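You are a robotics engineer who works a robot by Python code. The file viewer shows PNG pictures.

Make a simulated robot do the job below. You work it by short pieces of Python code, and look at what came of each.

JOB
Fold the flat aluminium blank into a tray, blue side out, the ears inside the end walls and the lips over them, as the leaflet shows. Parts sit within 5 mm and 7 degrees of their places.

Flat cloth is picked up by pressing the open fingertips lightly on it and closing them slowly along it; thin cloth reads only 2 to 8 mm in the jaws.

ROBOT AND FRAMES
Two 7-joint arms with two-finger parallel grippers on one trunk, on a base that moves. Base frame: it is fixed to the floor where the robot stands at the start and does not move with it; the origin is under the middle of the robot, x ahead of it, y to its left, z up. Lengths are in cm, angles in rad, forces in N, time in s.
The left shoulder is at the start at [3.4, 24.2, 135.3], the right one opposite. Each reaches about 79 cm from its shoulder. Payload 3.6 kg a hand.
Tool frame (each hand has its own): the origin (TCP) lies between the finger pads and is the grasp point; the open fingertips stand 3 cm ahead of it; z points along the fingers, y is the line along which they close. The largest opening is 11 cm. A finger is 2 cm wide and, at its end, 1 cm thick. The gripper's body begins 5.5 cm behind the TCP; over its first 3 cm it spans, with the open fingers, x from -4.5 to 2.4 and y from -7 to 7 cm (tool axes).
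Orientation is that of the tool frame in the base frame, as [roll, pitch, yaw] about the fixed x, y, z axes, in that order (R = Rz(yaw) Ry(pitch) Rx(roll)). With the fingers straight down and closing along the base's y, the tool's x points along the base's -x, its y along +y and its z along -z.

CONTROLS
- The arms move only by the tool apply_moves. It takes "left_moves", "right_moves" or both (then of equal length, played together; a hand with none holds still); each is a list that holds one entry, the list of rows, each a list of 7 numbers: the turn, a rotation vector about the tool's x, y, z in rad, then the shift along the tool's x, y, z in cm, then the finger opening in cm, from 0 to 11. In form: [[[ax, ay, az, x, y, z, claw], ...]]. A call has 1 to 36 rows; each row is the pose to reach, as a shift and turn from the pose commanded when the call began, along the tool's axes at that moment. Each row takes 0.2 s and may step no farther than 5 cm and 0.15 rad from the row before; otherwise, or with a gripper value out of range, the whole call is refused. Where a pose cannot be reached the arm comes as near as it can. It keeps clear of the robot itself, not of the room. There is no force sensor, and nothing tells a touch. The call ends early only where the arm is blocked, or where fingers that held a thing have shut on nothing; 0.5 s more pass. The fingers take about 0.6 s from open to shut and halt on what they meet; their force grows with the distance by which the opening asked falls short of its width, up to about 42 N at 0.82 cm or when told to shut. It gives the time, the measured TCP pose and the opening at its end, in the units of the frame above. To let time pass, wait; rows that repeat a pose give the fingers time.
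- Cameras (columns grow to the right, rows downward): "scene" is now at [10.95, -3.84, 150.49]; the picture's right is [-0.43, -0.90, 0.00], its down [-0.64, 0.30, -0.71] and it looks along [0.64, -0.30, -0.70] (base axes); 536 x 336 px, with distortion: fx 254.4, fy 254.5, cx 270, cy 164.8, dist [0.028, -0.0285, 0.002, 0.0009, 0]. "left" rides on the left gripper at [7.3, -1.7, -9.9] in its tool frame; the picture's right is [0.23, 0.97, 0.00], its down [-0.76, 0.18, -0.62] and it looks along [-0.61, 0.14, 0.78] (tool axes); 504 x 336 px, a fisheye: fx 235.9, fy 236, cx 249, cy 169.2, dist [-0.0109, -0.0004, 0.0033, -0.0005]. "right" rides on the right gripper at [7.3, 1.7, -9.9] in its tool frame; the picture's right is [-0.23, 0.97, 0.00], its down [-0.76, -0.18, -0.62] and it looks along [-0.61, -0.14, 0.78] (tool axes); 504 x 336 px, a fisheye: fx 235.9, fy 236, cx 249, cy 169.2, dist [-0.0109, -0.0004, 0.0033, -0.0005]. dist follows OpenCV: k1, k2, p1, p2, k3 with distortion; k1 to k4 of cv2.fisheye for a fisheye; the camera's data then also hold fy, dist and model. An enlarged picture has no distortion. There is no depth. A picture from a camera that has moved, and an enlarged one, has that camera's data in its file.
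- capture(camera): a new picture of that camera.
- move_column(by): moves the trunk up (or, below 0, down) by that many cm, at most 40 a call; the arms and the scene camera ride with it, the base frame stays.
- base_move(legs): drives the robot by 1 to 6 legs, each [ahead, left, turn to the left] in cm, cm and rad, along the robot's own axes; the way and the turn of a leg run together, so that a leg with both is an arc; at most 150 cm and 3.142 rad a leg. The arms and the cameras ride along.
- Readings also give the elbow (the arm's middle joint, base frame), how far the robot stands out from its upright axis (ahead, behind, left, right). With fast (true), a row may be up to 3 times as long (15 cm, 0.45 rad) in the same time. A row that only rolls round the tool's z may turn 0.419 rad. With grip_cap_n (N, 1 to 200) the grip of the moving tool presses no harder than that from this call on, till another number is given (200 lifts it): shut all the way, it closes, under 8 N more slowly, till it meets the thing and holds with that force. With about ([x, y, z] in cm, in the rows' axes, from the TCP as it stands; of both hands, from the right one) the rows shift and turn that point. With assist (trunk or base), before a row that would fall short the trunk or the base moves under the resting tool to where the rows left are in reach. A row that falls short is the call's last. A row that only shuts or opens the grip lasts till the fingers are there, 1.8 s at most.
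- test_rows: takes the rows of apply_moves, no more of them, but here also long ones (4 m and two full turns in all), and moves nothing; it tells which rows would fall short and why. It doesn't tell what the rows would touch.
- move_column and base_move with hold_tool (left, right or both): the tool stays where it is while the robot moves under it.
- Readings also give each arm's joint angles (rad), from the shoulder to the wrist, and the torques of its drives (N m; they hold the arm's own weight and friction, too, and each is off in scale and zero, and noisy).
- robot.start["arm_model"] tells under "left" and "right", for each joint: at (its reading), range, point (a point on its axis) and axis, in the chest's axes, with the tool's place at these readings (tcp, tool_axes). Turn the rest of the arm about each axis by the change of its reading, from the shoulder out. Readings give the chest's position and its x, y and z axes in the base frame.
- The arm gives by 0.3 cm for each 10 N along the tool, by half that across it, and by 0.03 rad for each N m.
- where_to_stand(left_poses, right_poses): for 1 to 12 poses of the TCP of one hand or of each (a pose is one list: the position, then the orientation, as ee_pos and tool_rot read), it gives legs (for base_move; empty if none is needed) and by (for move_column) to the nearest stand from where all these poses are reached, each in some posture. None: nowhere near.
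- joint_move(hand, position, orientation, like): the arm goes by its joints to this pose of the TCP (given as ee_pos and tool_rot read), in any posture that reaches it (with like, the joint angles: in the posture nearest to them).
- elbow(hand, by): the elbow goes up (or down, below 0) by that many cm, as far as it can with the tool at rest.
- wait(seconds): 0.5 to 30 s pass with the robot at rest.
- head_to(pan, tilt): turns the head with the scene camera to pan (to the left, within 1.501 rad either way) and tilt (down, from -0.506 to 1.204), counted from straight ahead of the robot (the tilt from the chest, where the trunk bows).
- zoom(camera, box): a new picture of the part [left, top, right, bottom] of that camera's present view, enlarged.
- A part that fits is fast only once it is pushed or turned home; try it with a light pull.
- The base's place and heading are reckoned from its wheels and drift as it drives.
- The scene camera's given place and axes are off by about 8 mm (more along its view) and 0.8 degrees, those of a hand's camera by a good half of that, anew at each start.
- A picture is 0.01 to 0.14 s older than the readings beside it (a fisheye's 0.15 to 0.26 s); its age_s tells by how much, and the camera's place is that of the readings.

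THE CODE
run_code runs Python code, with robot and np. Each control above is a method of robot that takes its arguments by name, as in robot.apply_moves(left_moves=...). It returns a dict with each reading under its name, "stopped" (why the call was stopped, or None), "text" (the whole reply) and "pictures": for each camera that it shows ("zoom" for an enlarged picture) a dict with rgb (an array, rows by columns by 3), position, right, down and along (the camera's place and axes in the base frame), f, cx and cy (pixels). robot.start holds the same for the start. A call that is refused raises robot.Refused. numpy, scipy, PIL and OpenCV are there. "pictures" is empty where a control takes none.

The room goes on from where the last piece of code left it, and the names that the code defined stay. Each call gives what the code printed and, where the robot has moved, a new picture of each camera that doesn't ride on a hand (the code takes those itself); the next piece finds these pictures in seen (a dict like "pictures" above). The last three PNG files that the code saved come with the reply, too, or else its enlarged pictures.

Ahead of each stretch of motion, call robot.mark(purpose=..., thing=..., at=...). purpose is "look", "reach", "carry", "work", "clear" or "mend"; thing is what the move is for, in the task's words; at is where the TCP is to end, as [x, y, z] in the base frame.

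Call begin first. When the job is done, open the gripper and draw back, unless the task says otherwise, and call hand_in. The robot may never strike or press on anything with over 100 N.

Request:
begin()

```text
The code runs in /workdir/runs/start0.
clock: 0.0
left_ee_pos: [40.9, 5.06, 120.66]
left_tool_rot: [3.141, -0.001, -3.139]
left_gripper_width: 11.02
left_joint angles: [1.936, 0.356, -1.819, 1.787, 2.346, -1.658, 1.868]
left_joint torques: [11.94, 0.88, 10.68, -1.78, 0.05, 0.13, 0.04]
left_elbow: [32.35, 32.22, 143.8]
right_ee_pos: [23.53, -65.35, 117.91]
right_tool_rot: [-3.141, 0.0, -3.141]
right_gripper_width: 11.01
right_joint angles: [1.375, 0.38, 1.37, 1.606, 0.902, 2.365, 0.325]
right_joint torques: [11.55, 4.23, -7.05, 0.04, 0.1, 0.08, 0.05]
right_elbow: [30.71, -38.44, 129.51]
trunk travel left (down, up): [-46.7, 29.6]
robot x, y, heading: [0.11, 0.12, 0.0]
stands out: [46.3, 28.5, 38.6, 72.4]
chest position: [1.45, -0.0, 135.27]
chest axes: [[0.9992, 0.0, -0.0401], [0.0, 1.0, 0.0002], [0.0401, -0.0002, 0.9992]]
head pan, tilt: [-0.443, 0.78]
at 0 s; pictures: scene
```

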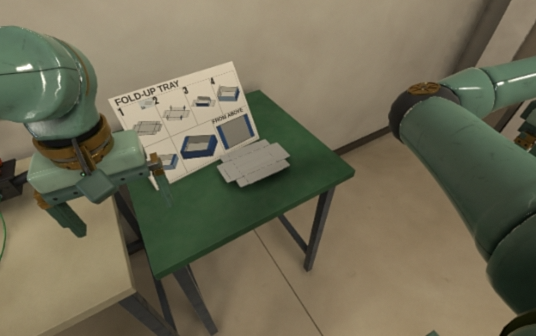

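```python
from PIL import Image
import cv2
def save(p,name,scale=1):
    im=Image.fromarray(p['rgb'])
    if scale!=1: im=im.resize((int(im.width*scale),int(im.height*scale)),Image.LANCZOS)
    im.save(name)
r=robot.zoom(camera='scene',box=[100,55,270,195]); z1=r['pictures']['zoom']; save(z1,'z1.png'); print(r['text'])
r=robot.zoom(camera='scene',box=[205,125,305,200]); z2=r['pictures']['zoom']; save(z2,'z2.png'); print(r['text'])
print({k:v for k,v in z2.items() if k!='rgb'},z2['rgb'].shape)
print(robot.start.keys()); print(robot.start['arm_model'])
```

```text
2.37 times; it has an f, cx and cy of its own
4.43 times; it has an f, cx and cy of its own
{'position': array([ 10.95,  -3.84, 150.49]), 'right': array([-0.4287, -0.9034,  0.    ]), 'down': array([-0.636 ,  0.3018, -0.7102]), 'along': array([ 0.6416, -0.3045, -0.704 ]), 'f': 1126.2, 'cx': 334.3, 'cy': 176.3, 'age_s': 0.075} (332, 536, 3)
dict_keys(['stopped', 'text', 'clock', 'left_ee_pos', 'left_tool_rot', 'left_gripper_width', 'left_joint angles', 'left_joint torques', 'left_elbow', 'right_ee_pos', 'right_tool_rot', 'right_gripper_width', 'right_joint angles', 'right_joint torques', 'right_elbow', 'trunk travel left (down, up)', 'robot x, y, heading', 'stands out', 'chest position', 'chest axes', 'head pan, tilt', 'pictures', 'arm_model'])
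{'left': {'at': [1.9354, 0.35692, -1.81828, 1.78739, 2.34502, -1.65736, 1.86715], 'range': [[-1.15192, 2.96706], [-0.40143, 2.56563], [-2.56563, 2.56563], [0.03491, 2.51327], [-2.86234, 2.86234], [-2.86234, 2.86234], [-3.00197, 3.00197]], 'point': [[1.94, 17.39, 0.02], [1.94, 24.2, 0.02], [10.13, 27.47, 3.15], [30.43, 32.45, 10.14], [35.07, 24.0, 9.39], [39.11, 5.16, 5.92], [39.33, 5.15, 0.43]], 'axis': [[0.0, -1.0, 0.0002], [-0.357, 0.0002, 0.9341], [-0.8753, -0.3494, -0.3344], [0.2662, 0.2293, -0.9363], [-0.2062, 0.9624, 0.1771], [-0.8472, 0.2522, 0.4676], [-0.0388, 0.0004, 0.9993]], 'slides': [False, False, False, False, False, False, False], 'tcp': [39.85, 5.15, -13.06], 'tool_axes': [[-0.9993, -0.0011, -0.0387], [-0.0011, 1.0, -0.0005], [0.0388, -0.0004, -0.9993]]}, 'right': {'at': [1.37532, 0.37978, 1.37078, 1.60553, 0.90286, 2.36544, 0.32463], 'range': [[-1.15192, 2.96706], [-0.40143, 2.56563], [-2.56563, 2.56563], [0.03491, 2.51327], [-2.86234, 2.86234], [-2.86234, 2.86234], [-3.00197, 3.00197]], 'point': [[1.94, -17.34, 0.03], [1.94, -24.15, 0.03], [10.47, -27.62, -1.66], [29.44, -38.37, -4.81], [28.84, -47.81, -2.81], [22.0, -65.37, 2.51], [22.22, -65.37, -2.98]], 'axis': [[0.0, -1.0, 0.0002], [-0.1939, -0.0002, -0.981], [0.9111, -0.3708, -0.18], [-0.2623, -0.1847, -0.9472], [-0.3495, -0.8967, 0.2716], [0.296, -0.821, -0.4882], [0.0402, -0.0006, -0.9992]], 'slides': [False, False, False, False, False, False, False], 'tcp': [22.76, -65.38, -16.47], 'tool_axes': [[-0.9992, 0.0, -0.0402], [0.0001, 1.0, -0.0006], [0.0402, -0.0006, -0.9992]]}}
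at 0 s; pictures: z1.png, z2.png
```

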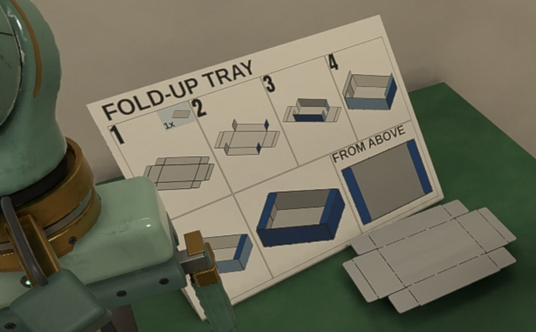

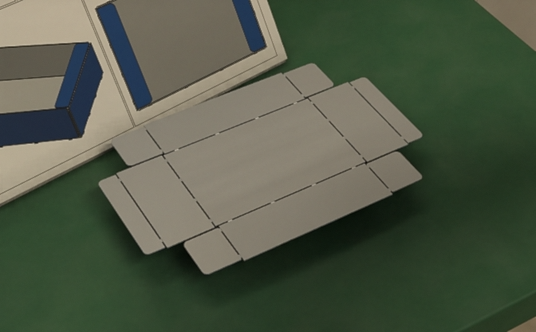

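```python
def zm(cam,box,name,scale=2):
    r=robot.zoom(camera=cam,box=box); p=r['pictures']['zoom']; save(p,name,scale); return p
a=zm('scene',[125,85,195,140],'a.png')
b=zm('scene',[180,70,250,120],'b.png')
c=zm('scene',[150,120,230,180],'c.png')
```

```text
at 0 s; pictures: a.png, b.png, c.png
```

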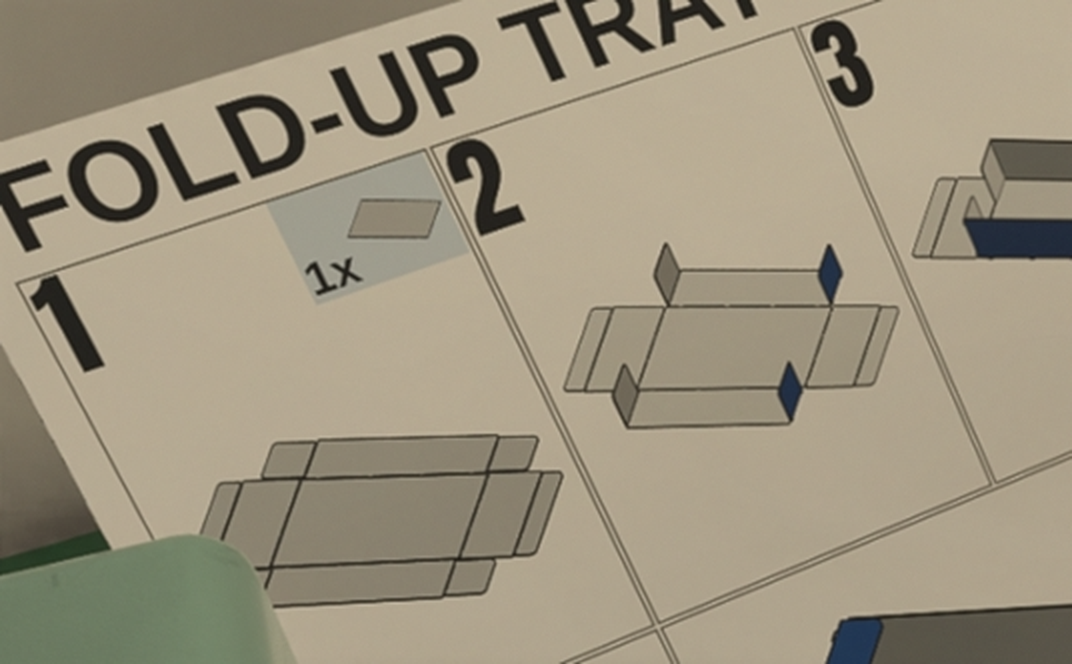

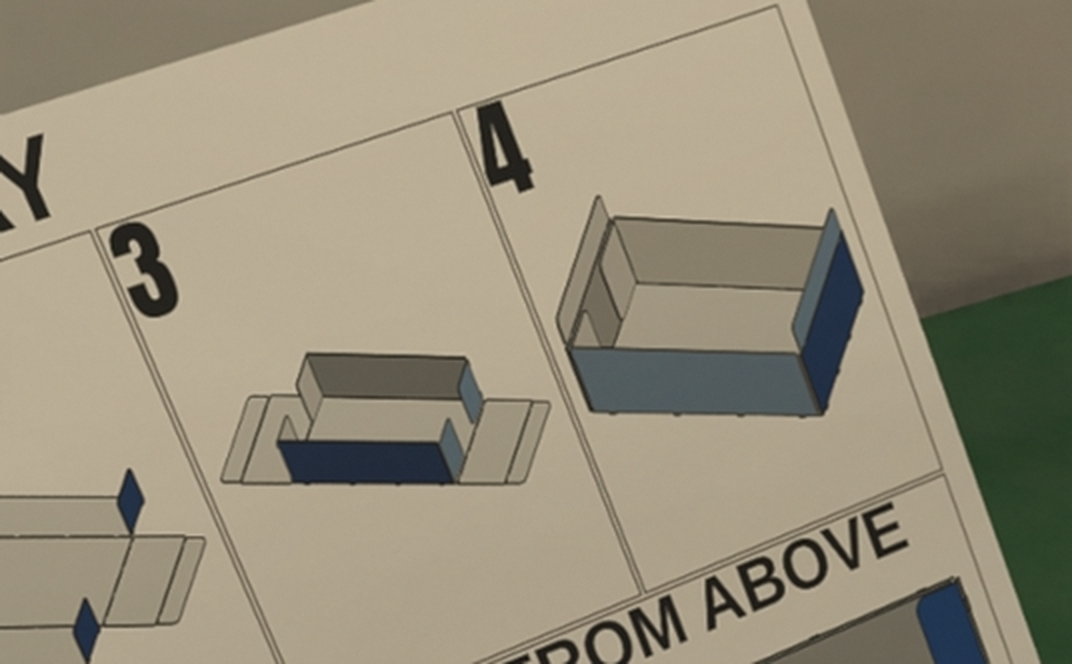

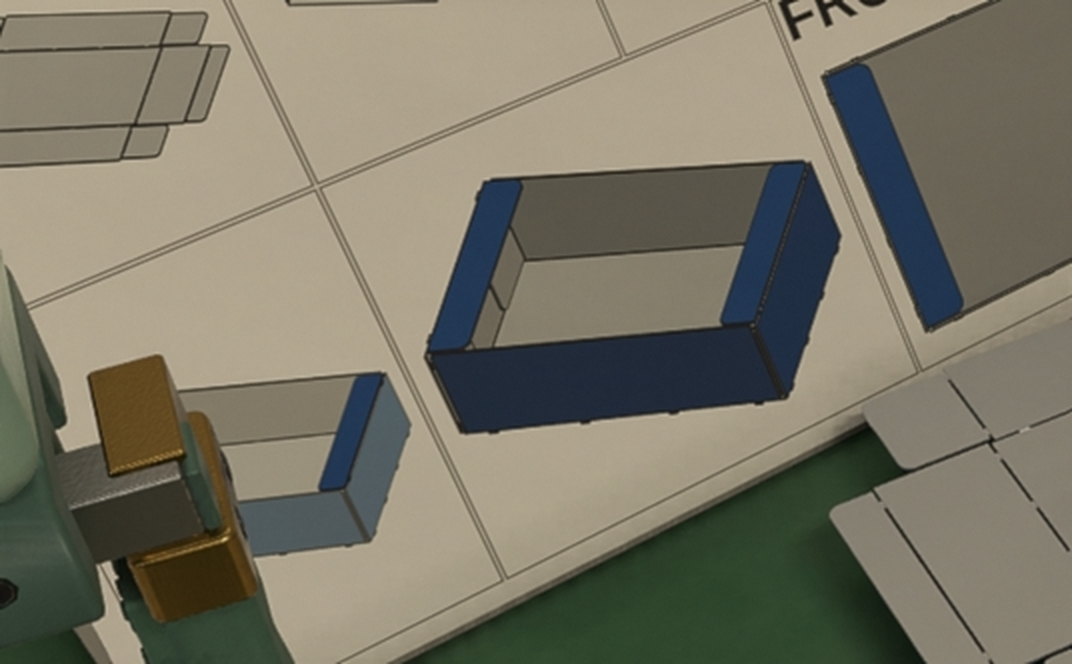

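```python
L=robot.capture(camera='left')['pictures']['left']; save(L,'a.png',2)
R=robot.capture(camera='right')['pictures']['right']; save(R,'b.png',2)
S=robot.capture(camera='scene')['pictures']['scene']; save(S,'c.png',2)
for p in (L,R,S): print({k:v for k,v in p.items() if k!='rgb'})
```

```text
{'position': array([ 33.48,   3.39, 130.51]), 'right': array([-2.285e-01,  9.736e-01,  7.000e-04]), 'down': array([0.7622, 0.1784, 0.6222]), 'along': array([ 0.6057,  0.1427, -0.7828]), 'f': 235.9, 'cx': 249.0, 'cy': 169.2, 'fy': 236.0, 'dist': array([-0.0109, -0.0004,  0.0033, -0.0005]), 'model': 'fisheye', 'age_s': 0.204}
{'position': array([ 16.11, -63.81, 127.72]), 'right': array([2.268e-01, 9.739e-01, 9.000e-04]), 'down': array([ 0.7615, -0.1779,  0.6233]), 'along': array([ 0.6071, -0.1407, -0.782 ]), 'f': 235.9, 'cx': 249.0, 'cy': 169.2, 'fy': 236.0, 'dist': array([-0.0109, -0.0004,  0.0033, -0.0005]), 'model': 'fisheye', 'age_s': 0.232}
{'position': array([ 10.95,  -3.84, 150.49]), 'right': array([-0.4287, -0.9034,  0.    ]), 'down': array([-0.636 ,  0.3018, -0.7102]), 'along': array([ 0.6416, -0.3045, -0.704 ]), 'f': 254.4, 'cx': 270.0, 'cy': 164.8, 'fy': 254.5, 'dist': array([ 0.028 , -0.0285,  0.002 ,  0.0009,  0.    ]), 'model': 'radial', 'age_s': 0.075}
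at 0 s; pictures: a.png, b.png, c.png
```

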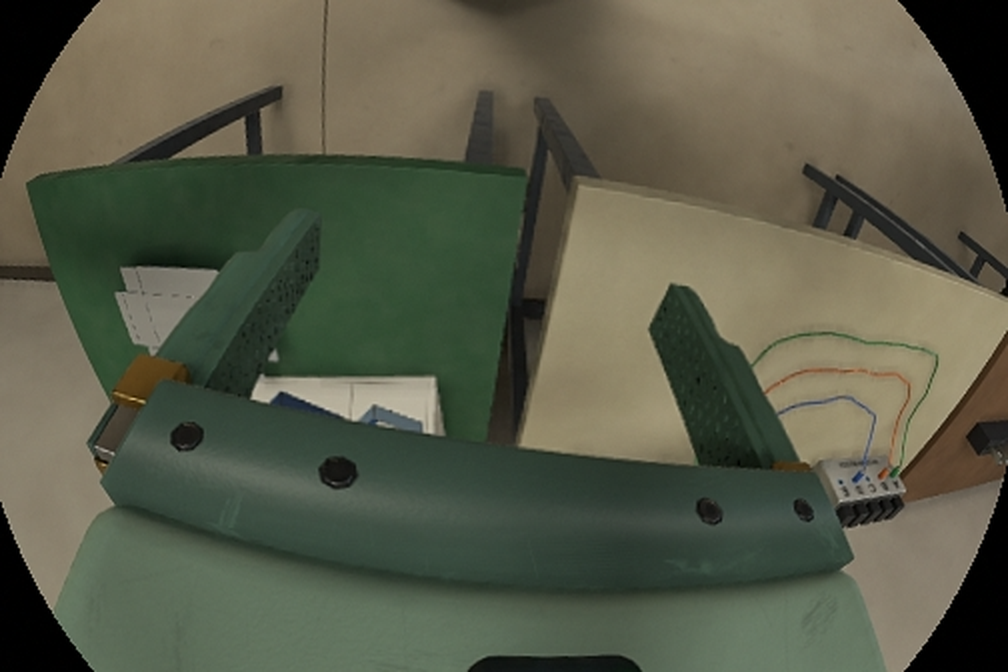

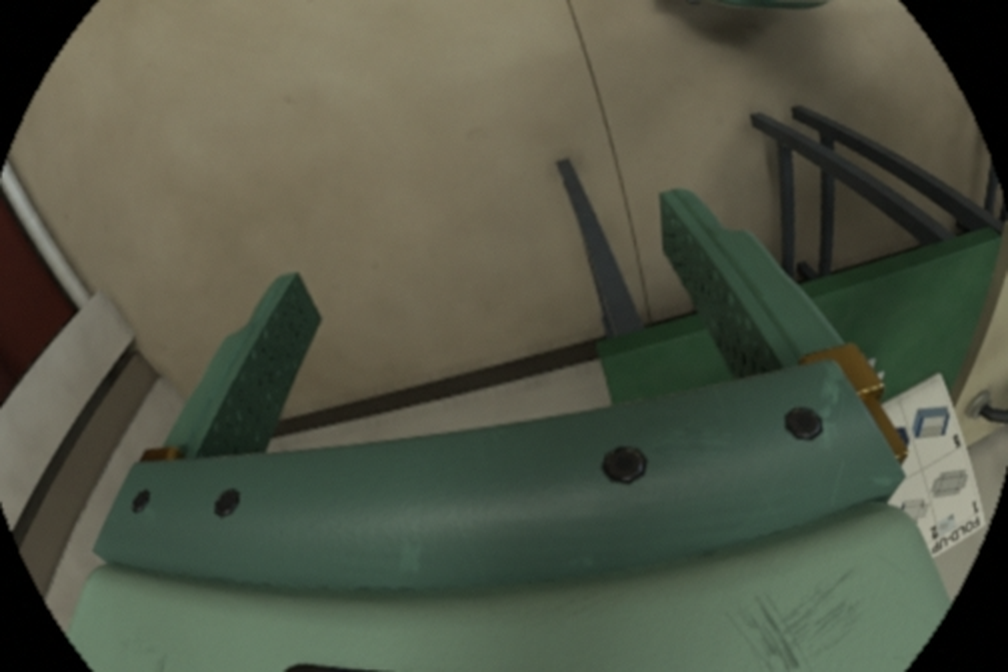

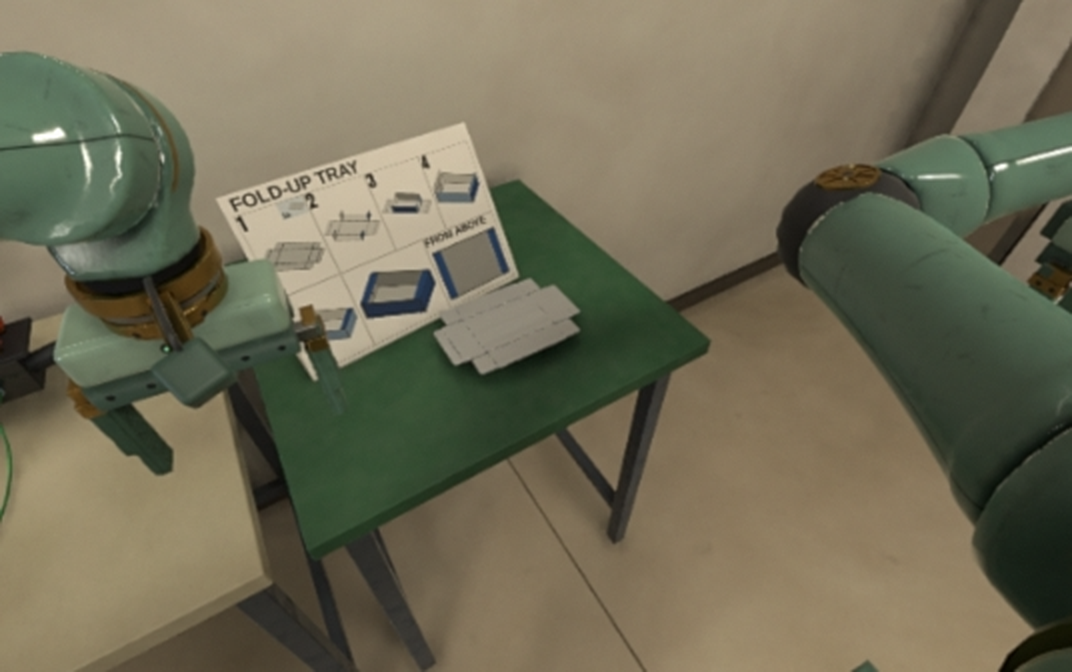

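```python
from scipy.spatial.transform import Rotation as Rot
from scipy.optimize import least_squares
def ray(p,u,v):
    f=p['f']; fy=p.get('fy',f)
    K=np.array([[f,0,p['cx']],[0,fy,p['cy']],[0,0,1.]])
    pt=np.array([[[u,v]]],float)
    m=p.get('model')
    if m=='fisheye': x,y=cv2.fisheye.undistortPoints(pt,K,np.array(p['dist'],float))[0,0]
    elif m=='radial': x,y=cv2.undistortPoints(pt,K,np.array(p['dist'],float))[0,0]
    else: x,y=(u-p['cx'])/f,(v-p['cy'])/fy
    d=x*np.array(p['right'])+y*np.array(p['down'])+np.array(p['along'])
    return np.array(p['position'],float),d/np.linalg.norm(d)
def proj(p,X):
    X=np.atleast_2d(np.array(X,float))-p['position']
    c=np.stack([X@p['right'],X@p['down'],X@p['along']],1)
    f=p['f']; fy=p.get('fy',f)
    K=np.array([[f,0,p['cx']],[0,fy,p['cy']],[0,0,1.]])
    m=p.get('model')
    if m=='fisheye': return cv2.fisheye.projectPoints(c[None],np.zeros(3),np.zeros(3),K,np.array(p['dist'],float))[0][0]
    if m=='radial': return cv2.projectPoints(c,np.zeros(3),np.zeros(3),K,np.array(p['dist'],float))[0][:,0]
    return np.stack([f*c[:,0]/c[:,2]+p['cx'],fy*c[:,1]/c[:,2]+p['cy']],1)
def onz(p,u,v,z):
    o,d=ray(p,u,v); return o+d*(z-o[2])/d[2]
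def tri(*obs):
    A=np.zeros((3,3));b=np.zeros(3);rs=[ray(*o) for o in obs]
    for o,d in rs:
        M=np.eye(3)-np.outer(d,d);A+=M;b+=M@o
    X=np.linalg.solve(A,b)
    return X,[float(np.linalg.norm(np.cross(X-o,d))) for o,d in rs]
np.set_printoptions(precision=3,suppress=True)
print(tri((S,709/2,343/2),(L,27/2,184/2),(R,600/2,355/2)))
print(tri((S,309/2,550/2),(L,526/2,176/2),(R,1000/2,238/2)))
zl=zm('left',[45,115,145,195],'a.png')
zs=zm('scene',[210,130,298,194],'b.png')
zr=zm('right',[410,160,500,285],'c.png')
```

```text
(array([ 55.643, -59.721,  84.571]), [1.1901638855377934, 1.3677177191376289, 0.552471313651977])
(array([47.435, 10.399, 85.342]), [0.7897763425641898, 0.8302637494362364, 0.10510786774443419])
at 0 s; pictures: a.png, b.png, c.png
```

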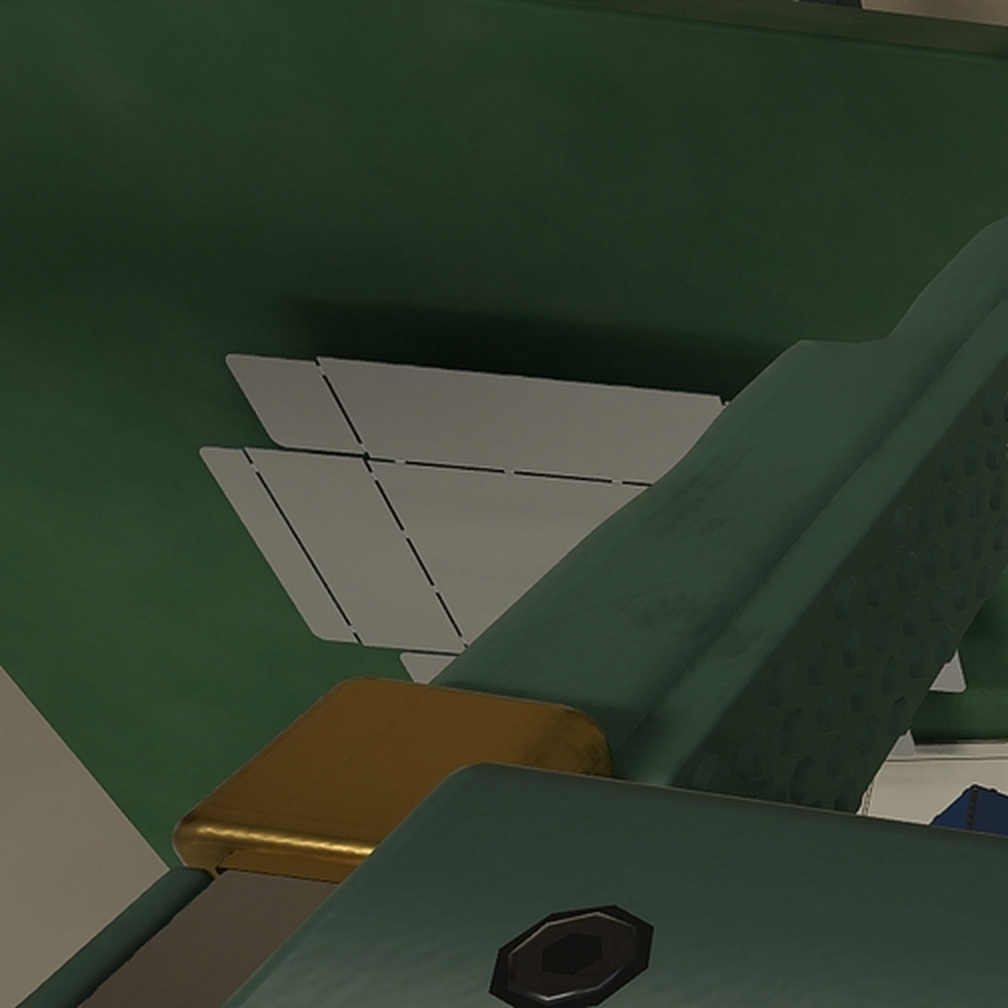

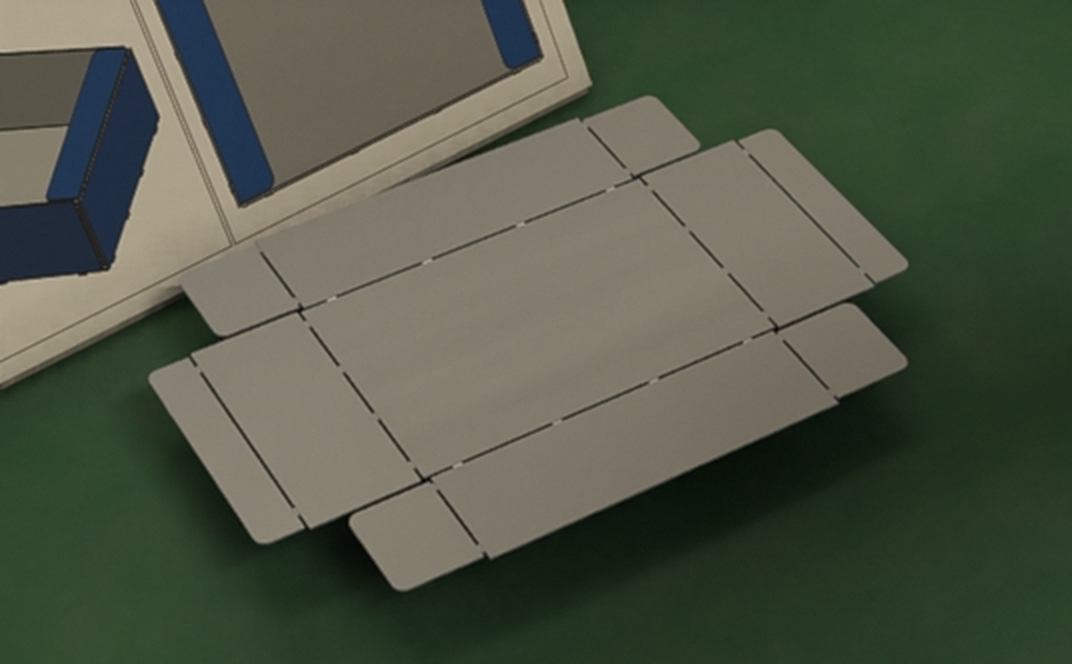

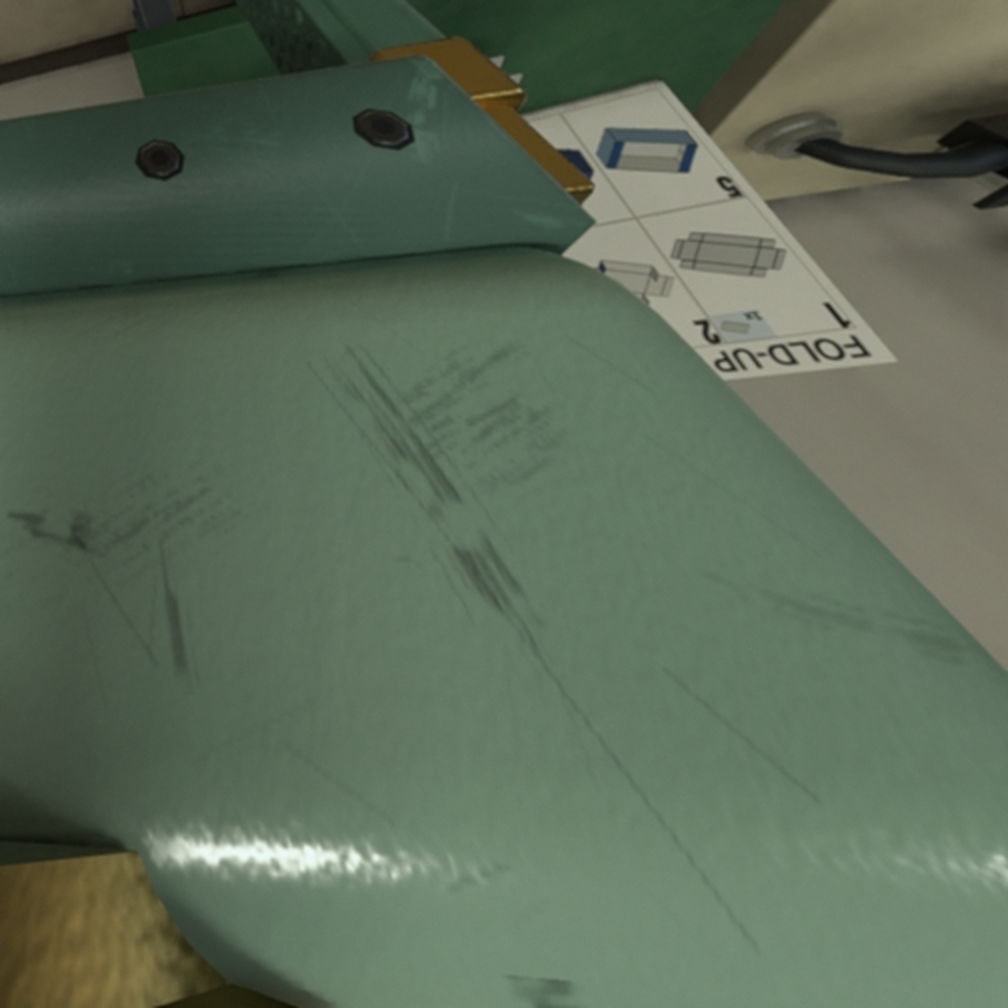

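```python
pairs=[((366,457),(777,329)),((468,653),(637,177)),((318,357),(838,403)),((722,397),(490,559)),((244,449),(875,286)),((360,643),(737,141))]
for a,b in pairs: print(tri((zl,a[0]/2,a[1]/2),(zs,b[0]/2,b[1]/2)))
pts={'bNR':(777,329),'bFR':(637,177),'bFL':(301,310),'bNL':(426,481),'wNR':(838,403),'wNL':(490,559),'wFL':(257,242),'wFR':(579,118),
'lipRN':(875,286),'lipRF':(737,141),'lipLN':(309,529),'lipLF':(191,355),'tipRN':(913,267),'tipRF':(774,126),'tipLN':(259,549),'tipLF':(146,374),
'eNL':(399,595),'eNLi':(346,516),'eNR':(912,365),'eNRi':(851,299),'eFR':(653,92),'eFRi':(703,147),'eFL':(177,277),'eFLi':(220,341)}
for z in (89,):
    for k,v in pts.items(): print(k,onz(zs,v[0]/2,v[1]/2,z))
for uv in [(709,343),(309,550),(521,181),(318,381),(519,277)]: print(uv,onz(S,uv[0]/2,uv[1]/2,85))
print(tri((S,216/2,198/2),(zr,896/2,361/2)))
print(tri((S,318/2,381/2),(zr,663/2,82/2),(L,436/2,377/2)))
```

```text
(array([ 65.459, -32.234,  91.932]), [0.6376584982875507, 0.637658498287528])
(array([ 72.981, -30.691,  92.937]), [0.5450152708437385, 0.5450152708437308])
(array([ 61.94 , -32.646,  91.653]), [0.6667989564836005, 0.6667989564836309])
(array([ 60.368, -20.308,  91.942]), [0.6636840142836596, 0.6636840142836492])
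(array([ 66.047, -36.09 ,  91.839]), [0.6864818573016233, 0.6864818573016326])
(array([ 73.894, -34.847,  92.373]), [0.5893533897582592, 0.5893533897582528])
bNR [ 67.285 -33.362  89.   ]
bFR [ 76.374 -32.339  89.   ]
bFL [ 74.99  -19.274  89.   ]
bNL [ 65.859 -20.249  89.   ]
wNR [ 63.336 -33.608  89.   ]
wNL [ 61.971 -20.848  89.   ]
wFL [ 78.884 -19.028  89.   ]
wFR [ 80.273 -31.786  89.   ]
lipRN [ 67.738 -37.317  89.   ]
lipRF [ 76.635 -36.42   89.   ]
lipLN [ 65.524 -16.233  89.   ]
lipLF [ 74.501 -15.265  89.   ]
tipRN [ 68.021 -38.942  89.   ]
tipRF [ 76.819 -38.003  89.   ]
tipLN [ 65.403 -14.565  89.   ]
tipLF [ 74.28  -13.657  89.   ]
eNL [ 61.816 -17.809  89.   ]
eNLi [ 65.542 -17.456  89.   ]
eNR [ 63.846 -36.625  89.   ]
eNRi [ 67.518 -36.279  89.   ]
eFR [ 80.48  -34.848  89.   ]
eFRi [ 76.859 -35.167  89.   ]
eFL [ 78.357 -15.989  89.   ]
eFLi [ 74.726 -16.341  89.   ]
(709, 343) [ 54.749 -57.829  85.   ]
(309, 550) [47.443 11.249 85.   ]
(521, 181) [122.121 -51.144  85.   ]
(318, 381) [75.52   6.169 85.   ]
(519, 277) [ 86.251 -34.831  85.   ]
(array([ 90.437,  10.158, 112.254]), [0.14803265466870064, 0.1480326546686677])
(array([74.79 ,  5.53 , 86.458]), [0.6874761321249219, 0.06309183806182574, 0.7122315886472163])
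at 0 s; pictures: none, as the robot has not moved
```

```python
def avgzoom(cam,box,n=4):
    ps=[robot.zoom(camera=cam,box=box)['pictures']['zoom'] for _ in range(n)]
    p=dict(ps[0]); p['rgb']=np.mean([q['rgb'] for q in ps],0).round().astype(np.uint8); return p
def gam(p,g=0.5):
    q=dict(p); q['rgb']=(255*(p['rgb']/255.)**g).astype(np.uint8); return q
p=avgzoom('scene',[215,145,300,200]); save(gam(p,0.4),'a.png',2)
p=avgzoom('left',[55,110,135,165]); save(gam(p,0.4),'b.png',2)
p=avgzoom('right',[420,165,455,200]); save(gam(p,0.6),'c.png',2)
import time
print([m for m in dir(robot) if not m.startswith('_')])
```

```text
['Refused', 'start']
at 0 s; pictures: a.png, b.png, c.png
```

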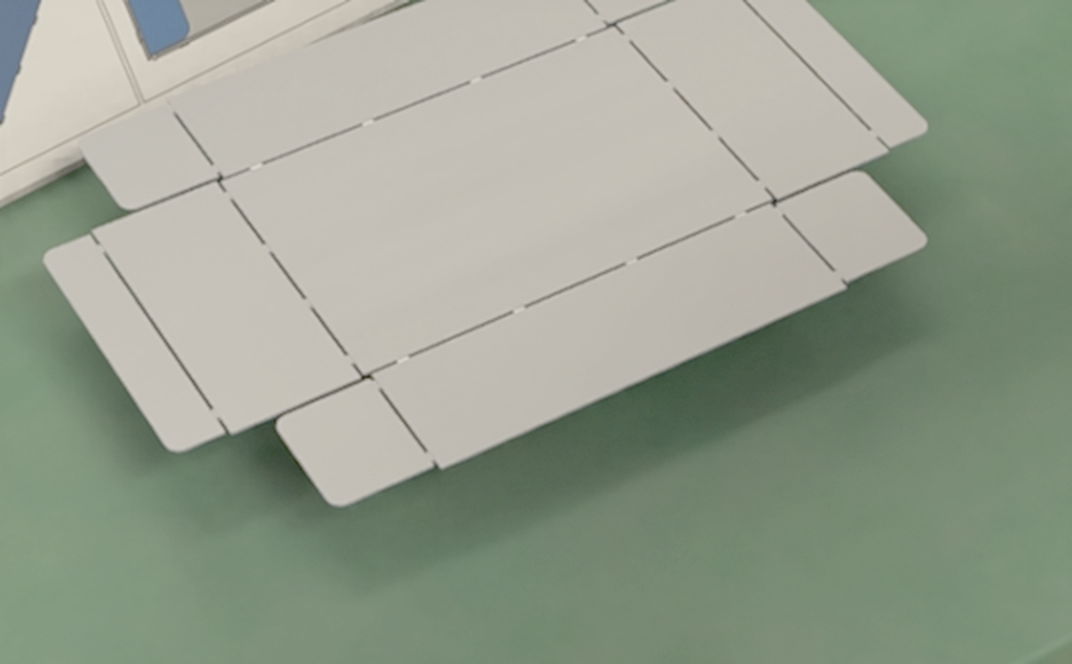

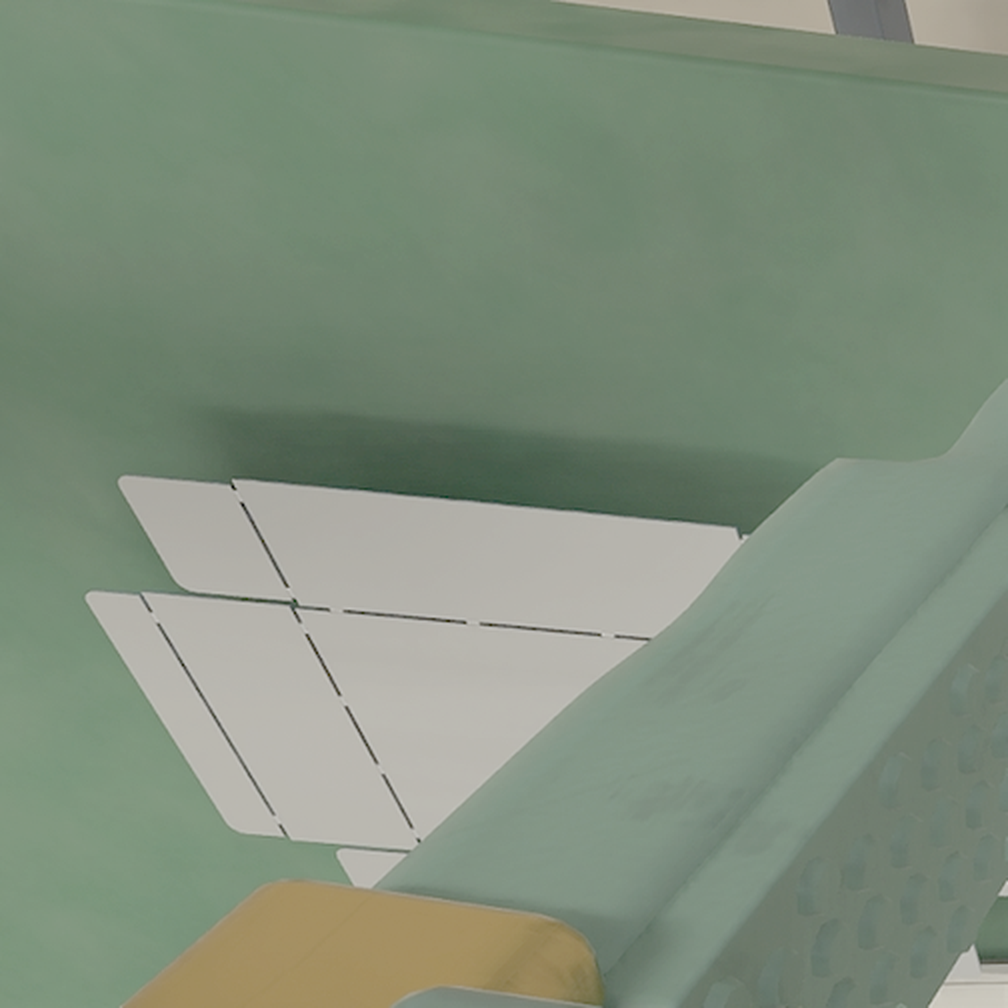

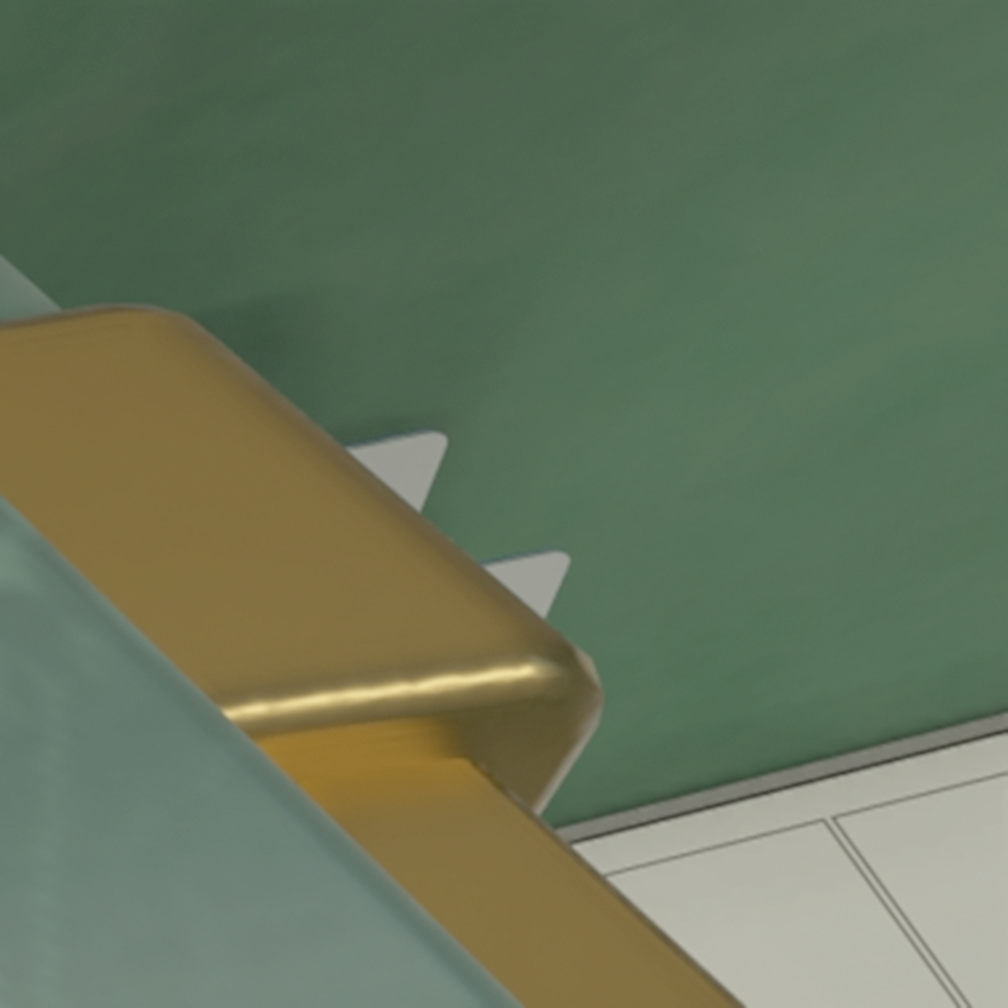

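```python
zr2=p
print(tri((zr2,450/2,430/2),(zs,399/2,595/2)),tri((zr2,574/2,549/2),(zs,259/2,549/2)))
AM=robot.start['arm_model']
def fk(side,q,full=False):
    m=AM[side]; Rm=np.eye(3); t=np.zeros(3); pts=[]; axs=[]
    for i in range(7):
        a=np.array(m['axis'][i]); a=a/np.linalg.norm(a); P=np.array(m['point'][i])
        pts.append(Rm@P+t); axs.append(Rm@a)
        Ri=Rot.from_rotvec(a*(q[i]-m['at'][i])).as_matrix()
        t=t+Rm@(P-Ri@P); Rm=Rm@Ri
    pos=Rm@np.array(m['tcp'])+t; Rt=Rm@np.array(m['tool_axes']).T
    return (pos,Rt,np.array(pts),np.array(axs)) if full else (pos,Rt)
def chest(st): return np.array(st['chest position']),np.array(st['chest axes']).T
st=robot.start
for s in ('left','right'):
    c,Rc=chest(st); pos,Rt,pts,ax=fk(s,st[s+'_joint angles'],True); print(c+Rc@pos,st[s+'_ee_pos'],c+Rc@pts[3],st[s+'_elbow'])
def ik(side,pos,Rt,q0,c,Rc,w=0.02):
    rg=np.array(AM[side]['range']); pl=Rc.T@(pos-c); Rl=Rc.T@Rt
    def f(q):
        p,R_=fk(side,q); return np.r_[(p-pl),30*Rot.from_matrix(Rl.T@R_).as_rotvec(),w*(q-q0)]
    r=least_squares(f,np.clip(q0,rg[:,0]+.021,rg[:,1]-.021),bounds=(rg[:,0]+.02,rg[:,1]-.02))
    return r.x,np.linalg.norm(r.fun[:6])
def Rz(a): return Rot.from_euler('z',a).as_matrix()
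def ori(head,alpha,roll=0):
    # fingers head toward azimuth head (deg), alpha deg below level, camera on top for roll 0
    h=np.radians(head);a=np.radians(alpha)
    z=np.array([np.cos(h)*np.cos(a),np.sin(h)*np.cos(a),-np.sin(a)]);x=np.array([np.cos(h)*np.sin(a),np.sin(h)*np.sin(a),np.cos(a)])
    return np.stack([x,np.cross(z,x),z],1)@Rz(np.radians(roll))
from scipy.spatial.transform import Slerp
def track(side,q,pos1,R1,c,Rc,n=15):
    p0,R0=fk(side,q); p0=c+Rc@p0; R0=Rc@R0
    sl=Slerp([0,1],Rot.from_matrix([R0,R1])); e=0
    for t in np.linspace(0,1,n+1)[1:]:
        q,er=ik(side,p0+(pos1-p0)*t,sl(t).as_matrix(),q,c,Rc); e=max(e,er)
    return q,e
c,Rc=chest(st)
for D in (46,52):
  for dz in (0,-15):
    for s,sg in (('left',1),('right',-1)):
      for roll in (0,180):
        Rt=ori(-90*sg,45,roll); cc=c+[0,0,dz]
        q,e=track(s,np.array(st[s+'_joint angles']),np.array([D,sg*8,95.]),Rt,cc,Rc)
        print(D,dz,s,roll,q,round(e,2),cc+Rc@fk(s,q,True)[2][3])
```

```text
(array([ 62.877, -18.098,  88.007]), [0.18804450412855508, 0.18804450412855778]) (array([ 66.548, -14.801,  88.   ]), [0.19758286530102478, 0.19758286530101607])
[ 40.734   5.149 120.622] [40.9, 5.06, 120.66] [ 32.265  32.421 144.206] [32.35, 32.22, 143.8]
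[ 23.487 -65.386 117.91 ] [23.53, -65.35, 117.91] [ 30.669 -38.375 129.27 ] [30.71, -38.44, 129.51]
46 0 left 0 [ 1.153  0.586 -1.742  1.356  2.318 -0.725  2.03 ] 0.0 [ 27.915  39.062 122.575]
46 0 left 180 [ 0.926  0.583 -1.367  1.357  2.053 -0.946 -0.93 ] 0.0 [ 25.169  39.    118.222]
46 0 right 0 [ 0.606 -0.381  0.711  1.319  1.969  2.842  2.982] 6.91 [ 21.157 -14.298 111.362]
46 0 right 180 [ 1.525 -0.381  2.546  1.231  1.356  1.525  0.038] 2.24 [ 32.646 -14.06  130.296]
46 -15 left 0 [ 1.537  0.72  -1.845  1.686  2.348 -0.786  2.358] 0.0 [ 28.572  42.665 117.565]
46 -15 left 180 [ 1.146  0.721 -1.299  1.687  2.08  -1.136 -0.517] 0.0 [ 26.359  42.677 109.577]
46 -15 right 0 [ 1.896 -0.381  2.546  1.554  1.079  1.852  2.982] 6.35 [ 32.441 -14.06  126.231]
46 -15 right 180 [ 1.885 -0.381  2.546  1.455  1.059  1.81  -0.003] 5.87 [ 32.506 -14.06  125.908]
52 0 left 0 [ 1.151  0.423 -1.668  0.991  2.51  -0.939  1.906] 0.0 [ 29.839  34.368 121.828]
52 0 left 180 [ 0.957  0.403 -1.239  0.992  2.157 -1.145 -1.056] 0.0 [ 27.618  33.89  117.859]
52 0 right 0 [ 0.754 -0.381  0.811  1.211  1.857  2.842  2.982] 8.78 [ 24.399 -14.494 114.07 ]
52 0 right 180 [ 1.474 -0.362  2.472  0.991  1.353  1.478  0.259] 0.0 [ 32.626 -14.812 128.897]
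52 -15 left 0 [ 1.502  0.591 -1.784  1.375  2.529 -0.952  2.229] 0.0 [ 30.671  39.202 116.634]
52 -15 left 180 [ 1.161  0.571 -1.221  1.376  2.176 -1.283 -0.634] 0.0 [ 28.808  38.759 109.075]
52 -15 right 0 [ 1.878 -0.381  2.546  1.48   1.16   1.816  2.982] 6.73 [ 32.548 -14.06  125.691]
52 -15 right 180 [ 1.849 -0.381  2.546  1.238  1.096  1.703  0.235] 2.46 [ 32.693 -14.06  124.852]
at 0 s; pictures: none, as the robot has not moved
```

```python
def tile(ps,name,cols=3,size=504,gm=0.7):
    ims=[]
    for p in ps:
        im=np.zeros((size,536,3),np.uint8); a=gam(p,gm)['rgb']; im[:min(size,a.shape[0]),:a.shape[1]]=a[:size]; ims.append(im)
    while len(ims)%cols: ims.append(np.zeros_like(ims[0]))
    Image.fromarray(np.vstack([np.hstack(ims[i:i+cols]) for i in range(0,len(ims),cols)])).save(name)
def zat(cam,u,v,h=25,n=2): 
    W,H=(536,336) if cam=='scene' else (504,336)
    u=min(max(u,h),W-h);v=min(max(v,h),H-h)
    return avgzoom(cam,[int(u-h),int(v-h),int(u+h),int(v+h)],n)
T1=[zat('scene',354,172),zat('left',14,92),zat('right',300,177),zat('scene',155,275),zat('left',263,88),zat('right',500,119)]
T2=[zat('scene',308,268),zat('left',138,47),zat('right',282,81),zat('scene',159,190),zat('left',218,188),zat('right',470,188)]
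tile(T1,'a.png');tile(T2,'b.png')
```

```text
at 0 s; pictures: a.png, b.png
```

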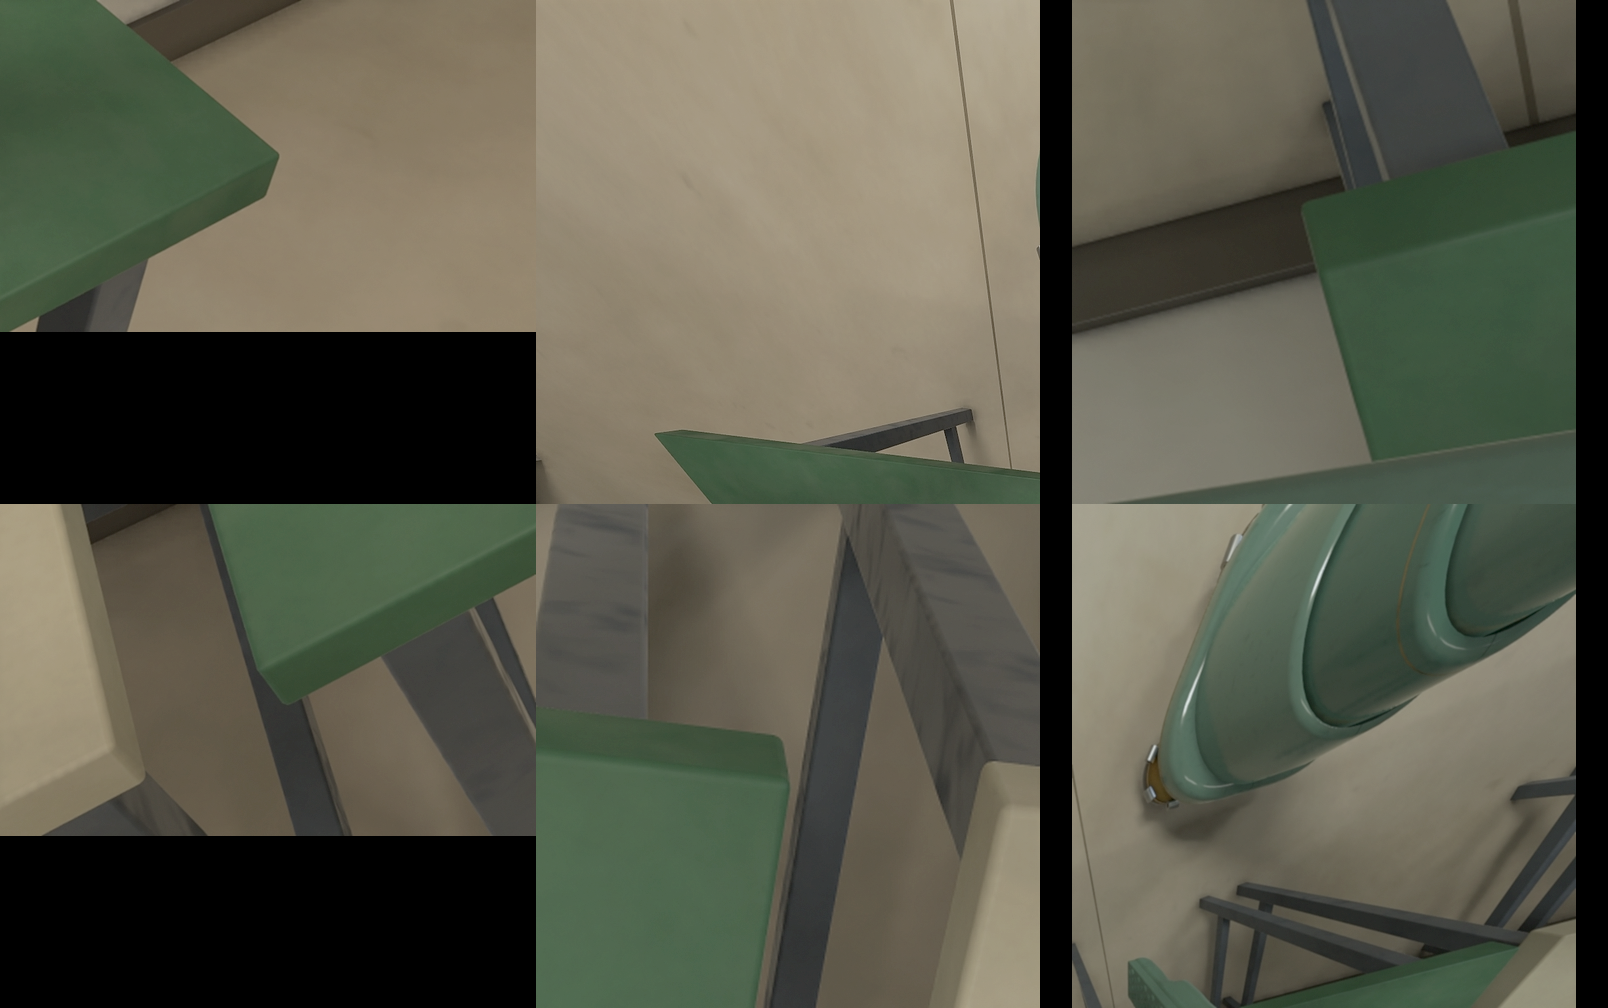

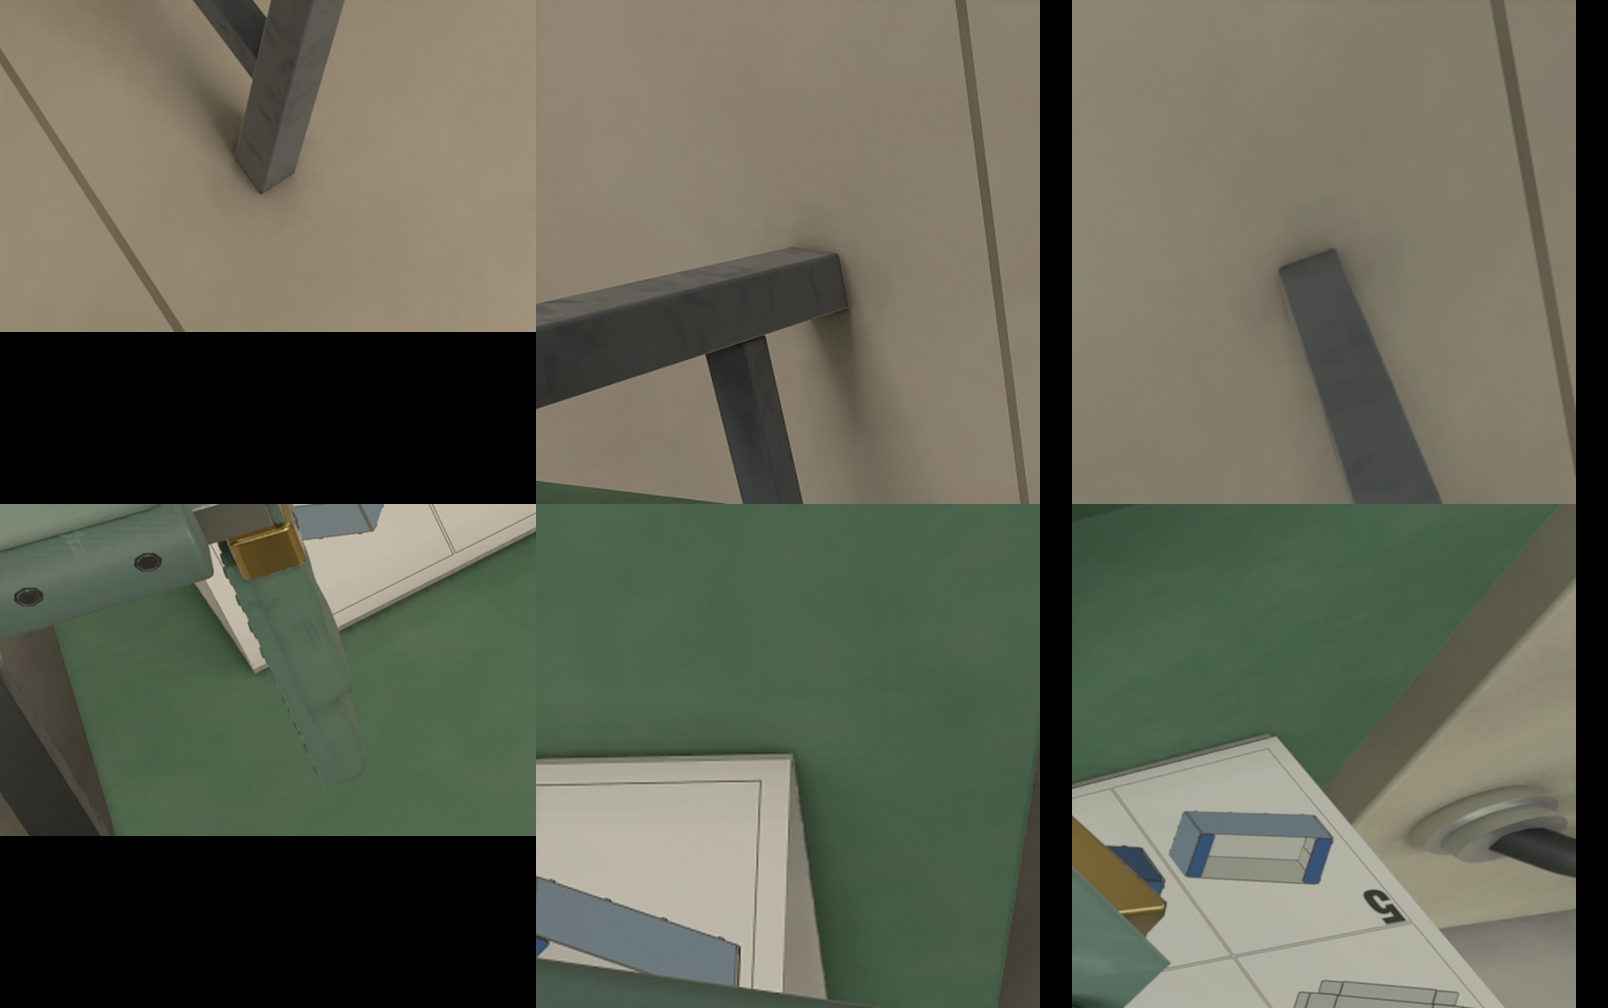

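```python
def camR(p): 
    M=np.stack([p['right'],p['down'],p['along']],1); U,_,Vt=np.linalg.svd(M); return U@Vt
print(camR(T1[1])-camR(L))
def corr(p,e):
    q=dict(p); M=camR(p); q['position']=np.array(p['position'])+M@e[:3]; M2=M@Rot.from_rotvec(e[3:]).as_matrix()
    q['right'],q['down'],q['along']=M2.T; return q
# landmarks: name -> list of (cam,pic,u,v)
LM={'tR':[('scene',T1[0],280,154),('left',T1[1],654-536,434),('right',T1[2],1319-1072,274)],
'tRb':[('scene',T1[0],266,196),('right',T1[2],1300-1072,204)],
'tL':[('scene',T1[3],258,672-504),('left',T1[4],790-536,785-504)],
'tLb':[('scene',T1[3],285,707-504),('left',T1[4],780-536,736-504)],
't2':[('scene',T1[3],112,749-504),('left',T1[4],1000-536,800-504)],
'foot':[('scene',T2[0],261,194),('left',T2[1],838-536,254),('right',T2[2],1336-1072,249)],
'foot2':[('scene',T2[0],295,174),('left',T2[1],793-536,247),('right',T2[2],1279-1072,269)],
'lfBL':[('scene',T2[3],255,669-504),('left',T2[4],791-536,756-504),('right',T2[5],1275-1072,738-504)],
'lfTL':[('scene',S,108,99),('right',zr,448,180.5)]}
def blankpts(d):
    a,b,w,e,h,l,g=d  # half width, half length, wall, ear, end wall, lip, ear-hinge inset
    P={}
    for nx,sx in (('N',-1),('F',1)):
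        for ny,sy in (('L',1),('R',-1)):
            P['b'+nx+ny]=[sx*a,sy*b,0]; P['w'+nx+ny]=[sx*(a+w),sy*(b-g),0]; P['e'+nx+ny]=[sx*(a+w-.1),sy*(b+e),0]
            P['lip'+ny+nx]=[sx*(a-.08),sy*(b+h),0]; P['tip'+ny+nx]=[sx*(a-.12),sy*(b+h+l),0]
    return P
BO=[(k,'scene',zs,v[0]/2,v[1]/2) for k,v in pts.items() if not k.endswith('i')]
BO+=[(k,'left',zl,a[0]/2,a[1]/2) for k,(a,b) in zip(['bNR','bFR','wNR','wNL','lipRN','lipRF'],pairs)]
BO+=[('tipLF','left',zl,967/2,694/2),('eFL','left',zl,917/2,756/2),('eNL','right',zr2,451/2,430/2),('tipLN','right',zr2,575/2,549/2)]
cams=['scene','left','right']; names=list(LM)
def res(x):
    E={c:x[6*i:6*i+6] for i,c in enumerate(cams)}; r=[]
    for c in cams:
        s=1 if c=='scene' else .55
        r+=list(E[c][:3]/(np.array([.5,.5,.9])*s))+list(E[c][3:]/(0.009*s))
    B=x[18:22]; P=blankpts(x[22:29])
    for k,c,p,u,v in BO: r+=list((proj(corr(p,E[c]),B[:3]+Rz(B[3])@P[k])[0]-[u,v])/1.0)
    X=x[29:].reshape(-1,3)
    for n,Xi in zip(names,X):
        for c,p,u,v in LM[n]: r+=list((proj(corr(p,E[c]),Xi)[0]-[u,v])/1.5)
    D=dict(zip(names,X)); r+=[D['foot'][2]/.2,D['foot2'][2]/.2,(D['tR'][2]-D['tL'][2])/.05]
    return np.array(r)
x0=np.r_[np.zeros(18),70,-26,90,.1,4.5,6.5,3.9,2.9,4,1.6,.15,np.concatenate([tri(*[o[1:] for o in LM[n]])[0] for n in names])]
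r=least_squares(res,x0); x=r.x; sd=np.sqrt(np.diag(np.linalg.inv(r.jac.T@r.jac)))
print(r.cost,len(r.fun)); print(x[:18].reshape(3,6)); print(x[18:29],sd[18:29]); print(dict(zip(names,x[29:].reshape(-1,3)))); print(r.fun)
E0={c:x[6*i:6*i+6].copy() for i,c in enumerate(cams)}; x_first=x.copy()
```

```text
[[0. 0. 0.]
 [0. 0. 0.]
 [0. 0. 0.]]
Traceback (most recent call last):
  File "code9", line 26, in <module>
    BO=[(k,'scene',zs,v[0]/2,v[1]/2) for k,v in pts.items() if not k.endswith('i')]
                                                ^^^^^^^^^
AttributeError: 'numpy.ndarray' object has no attribute 'items'. Did you mean: 'item'?
at 0 s; pictures: none, as the robot has not moved
```

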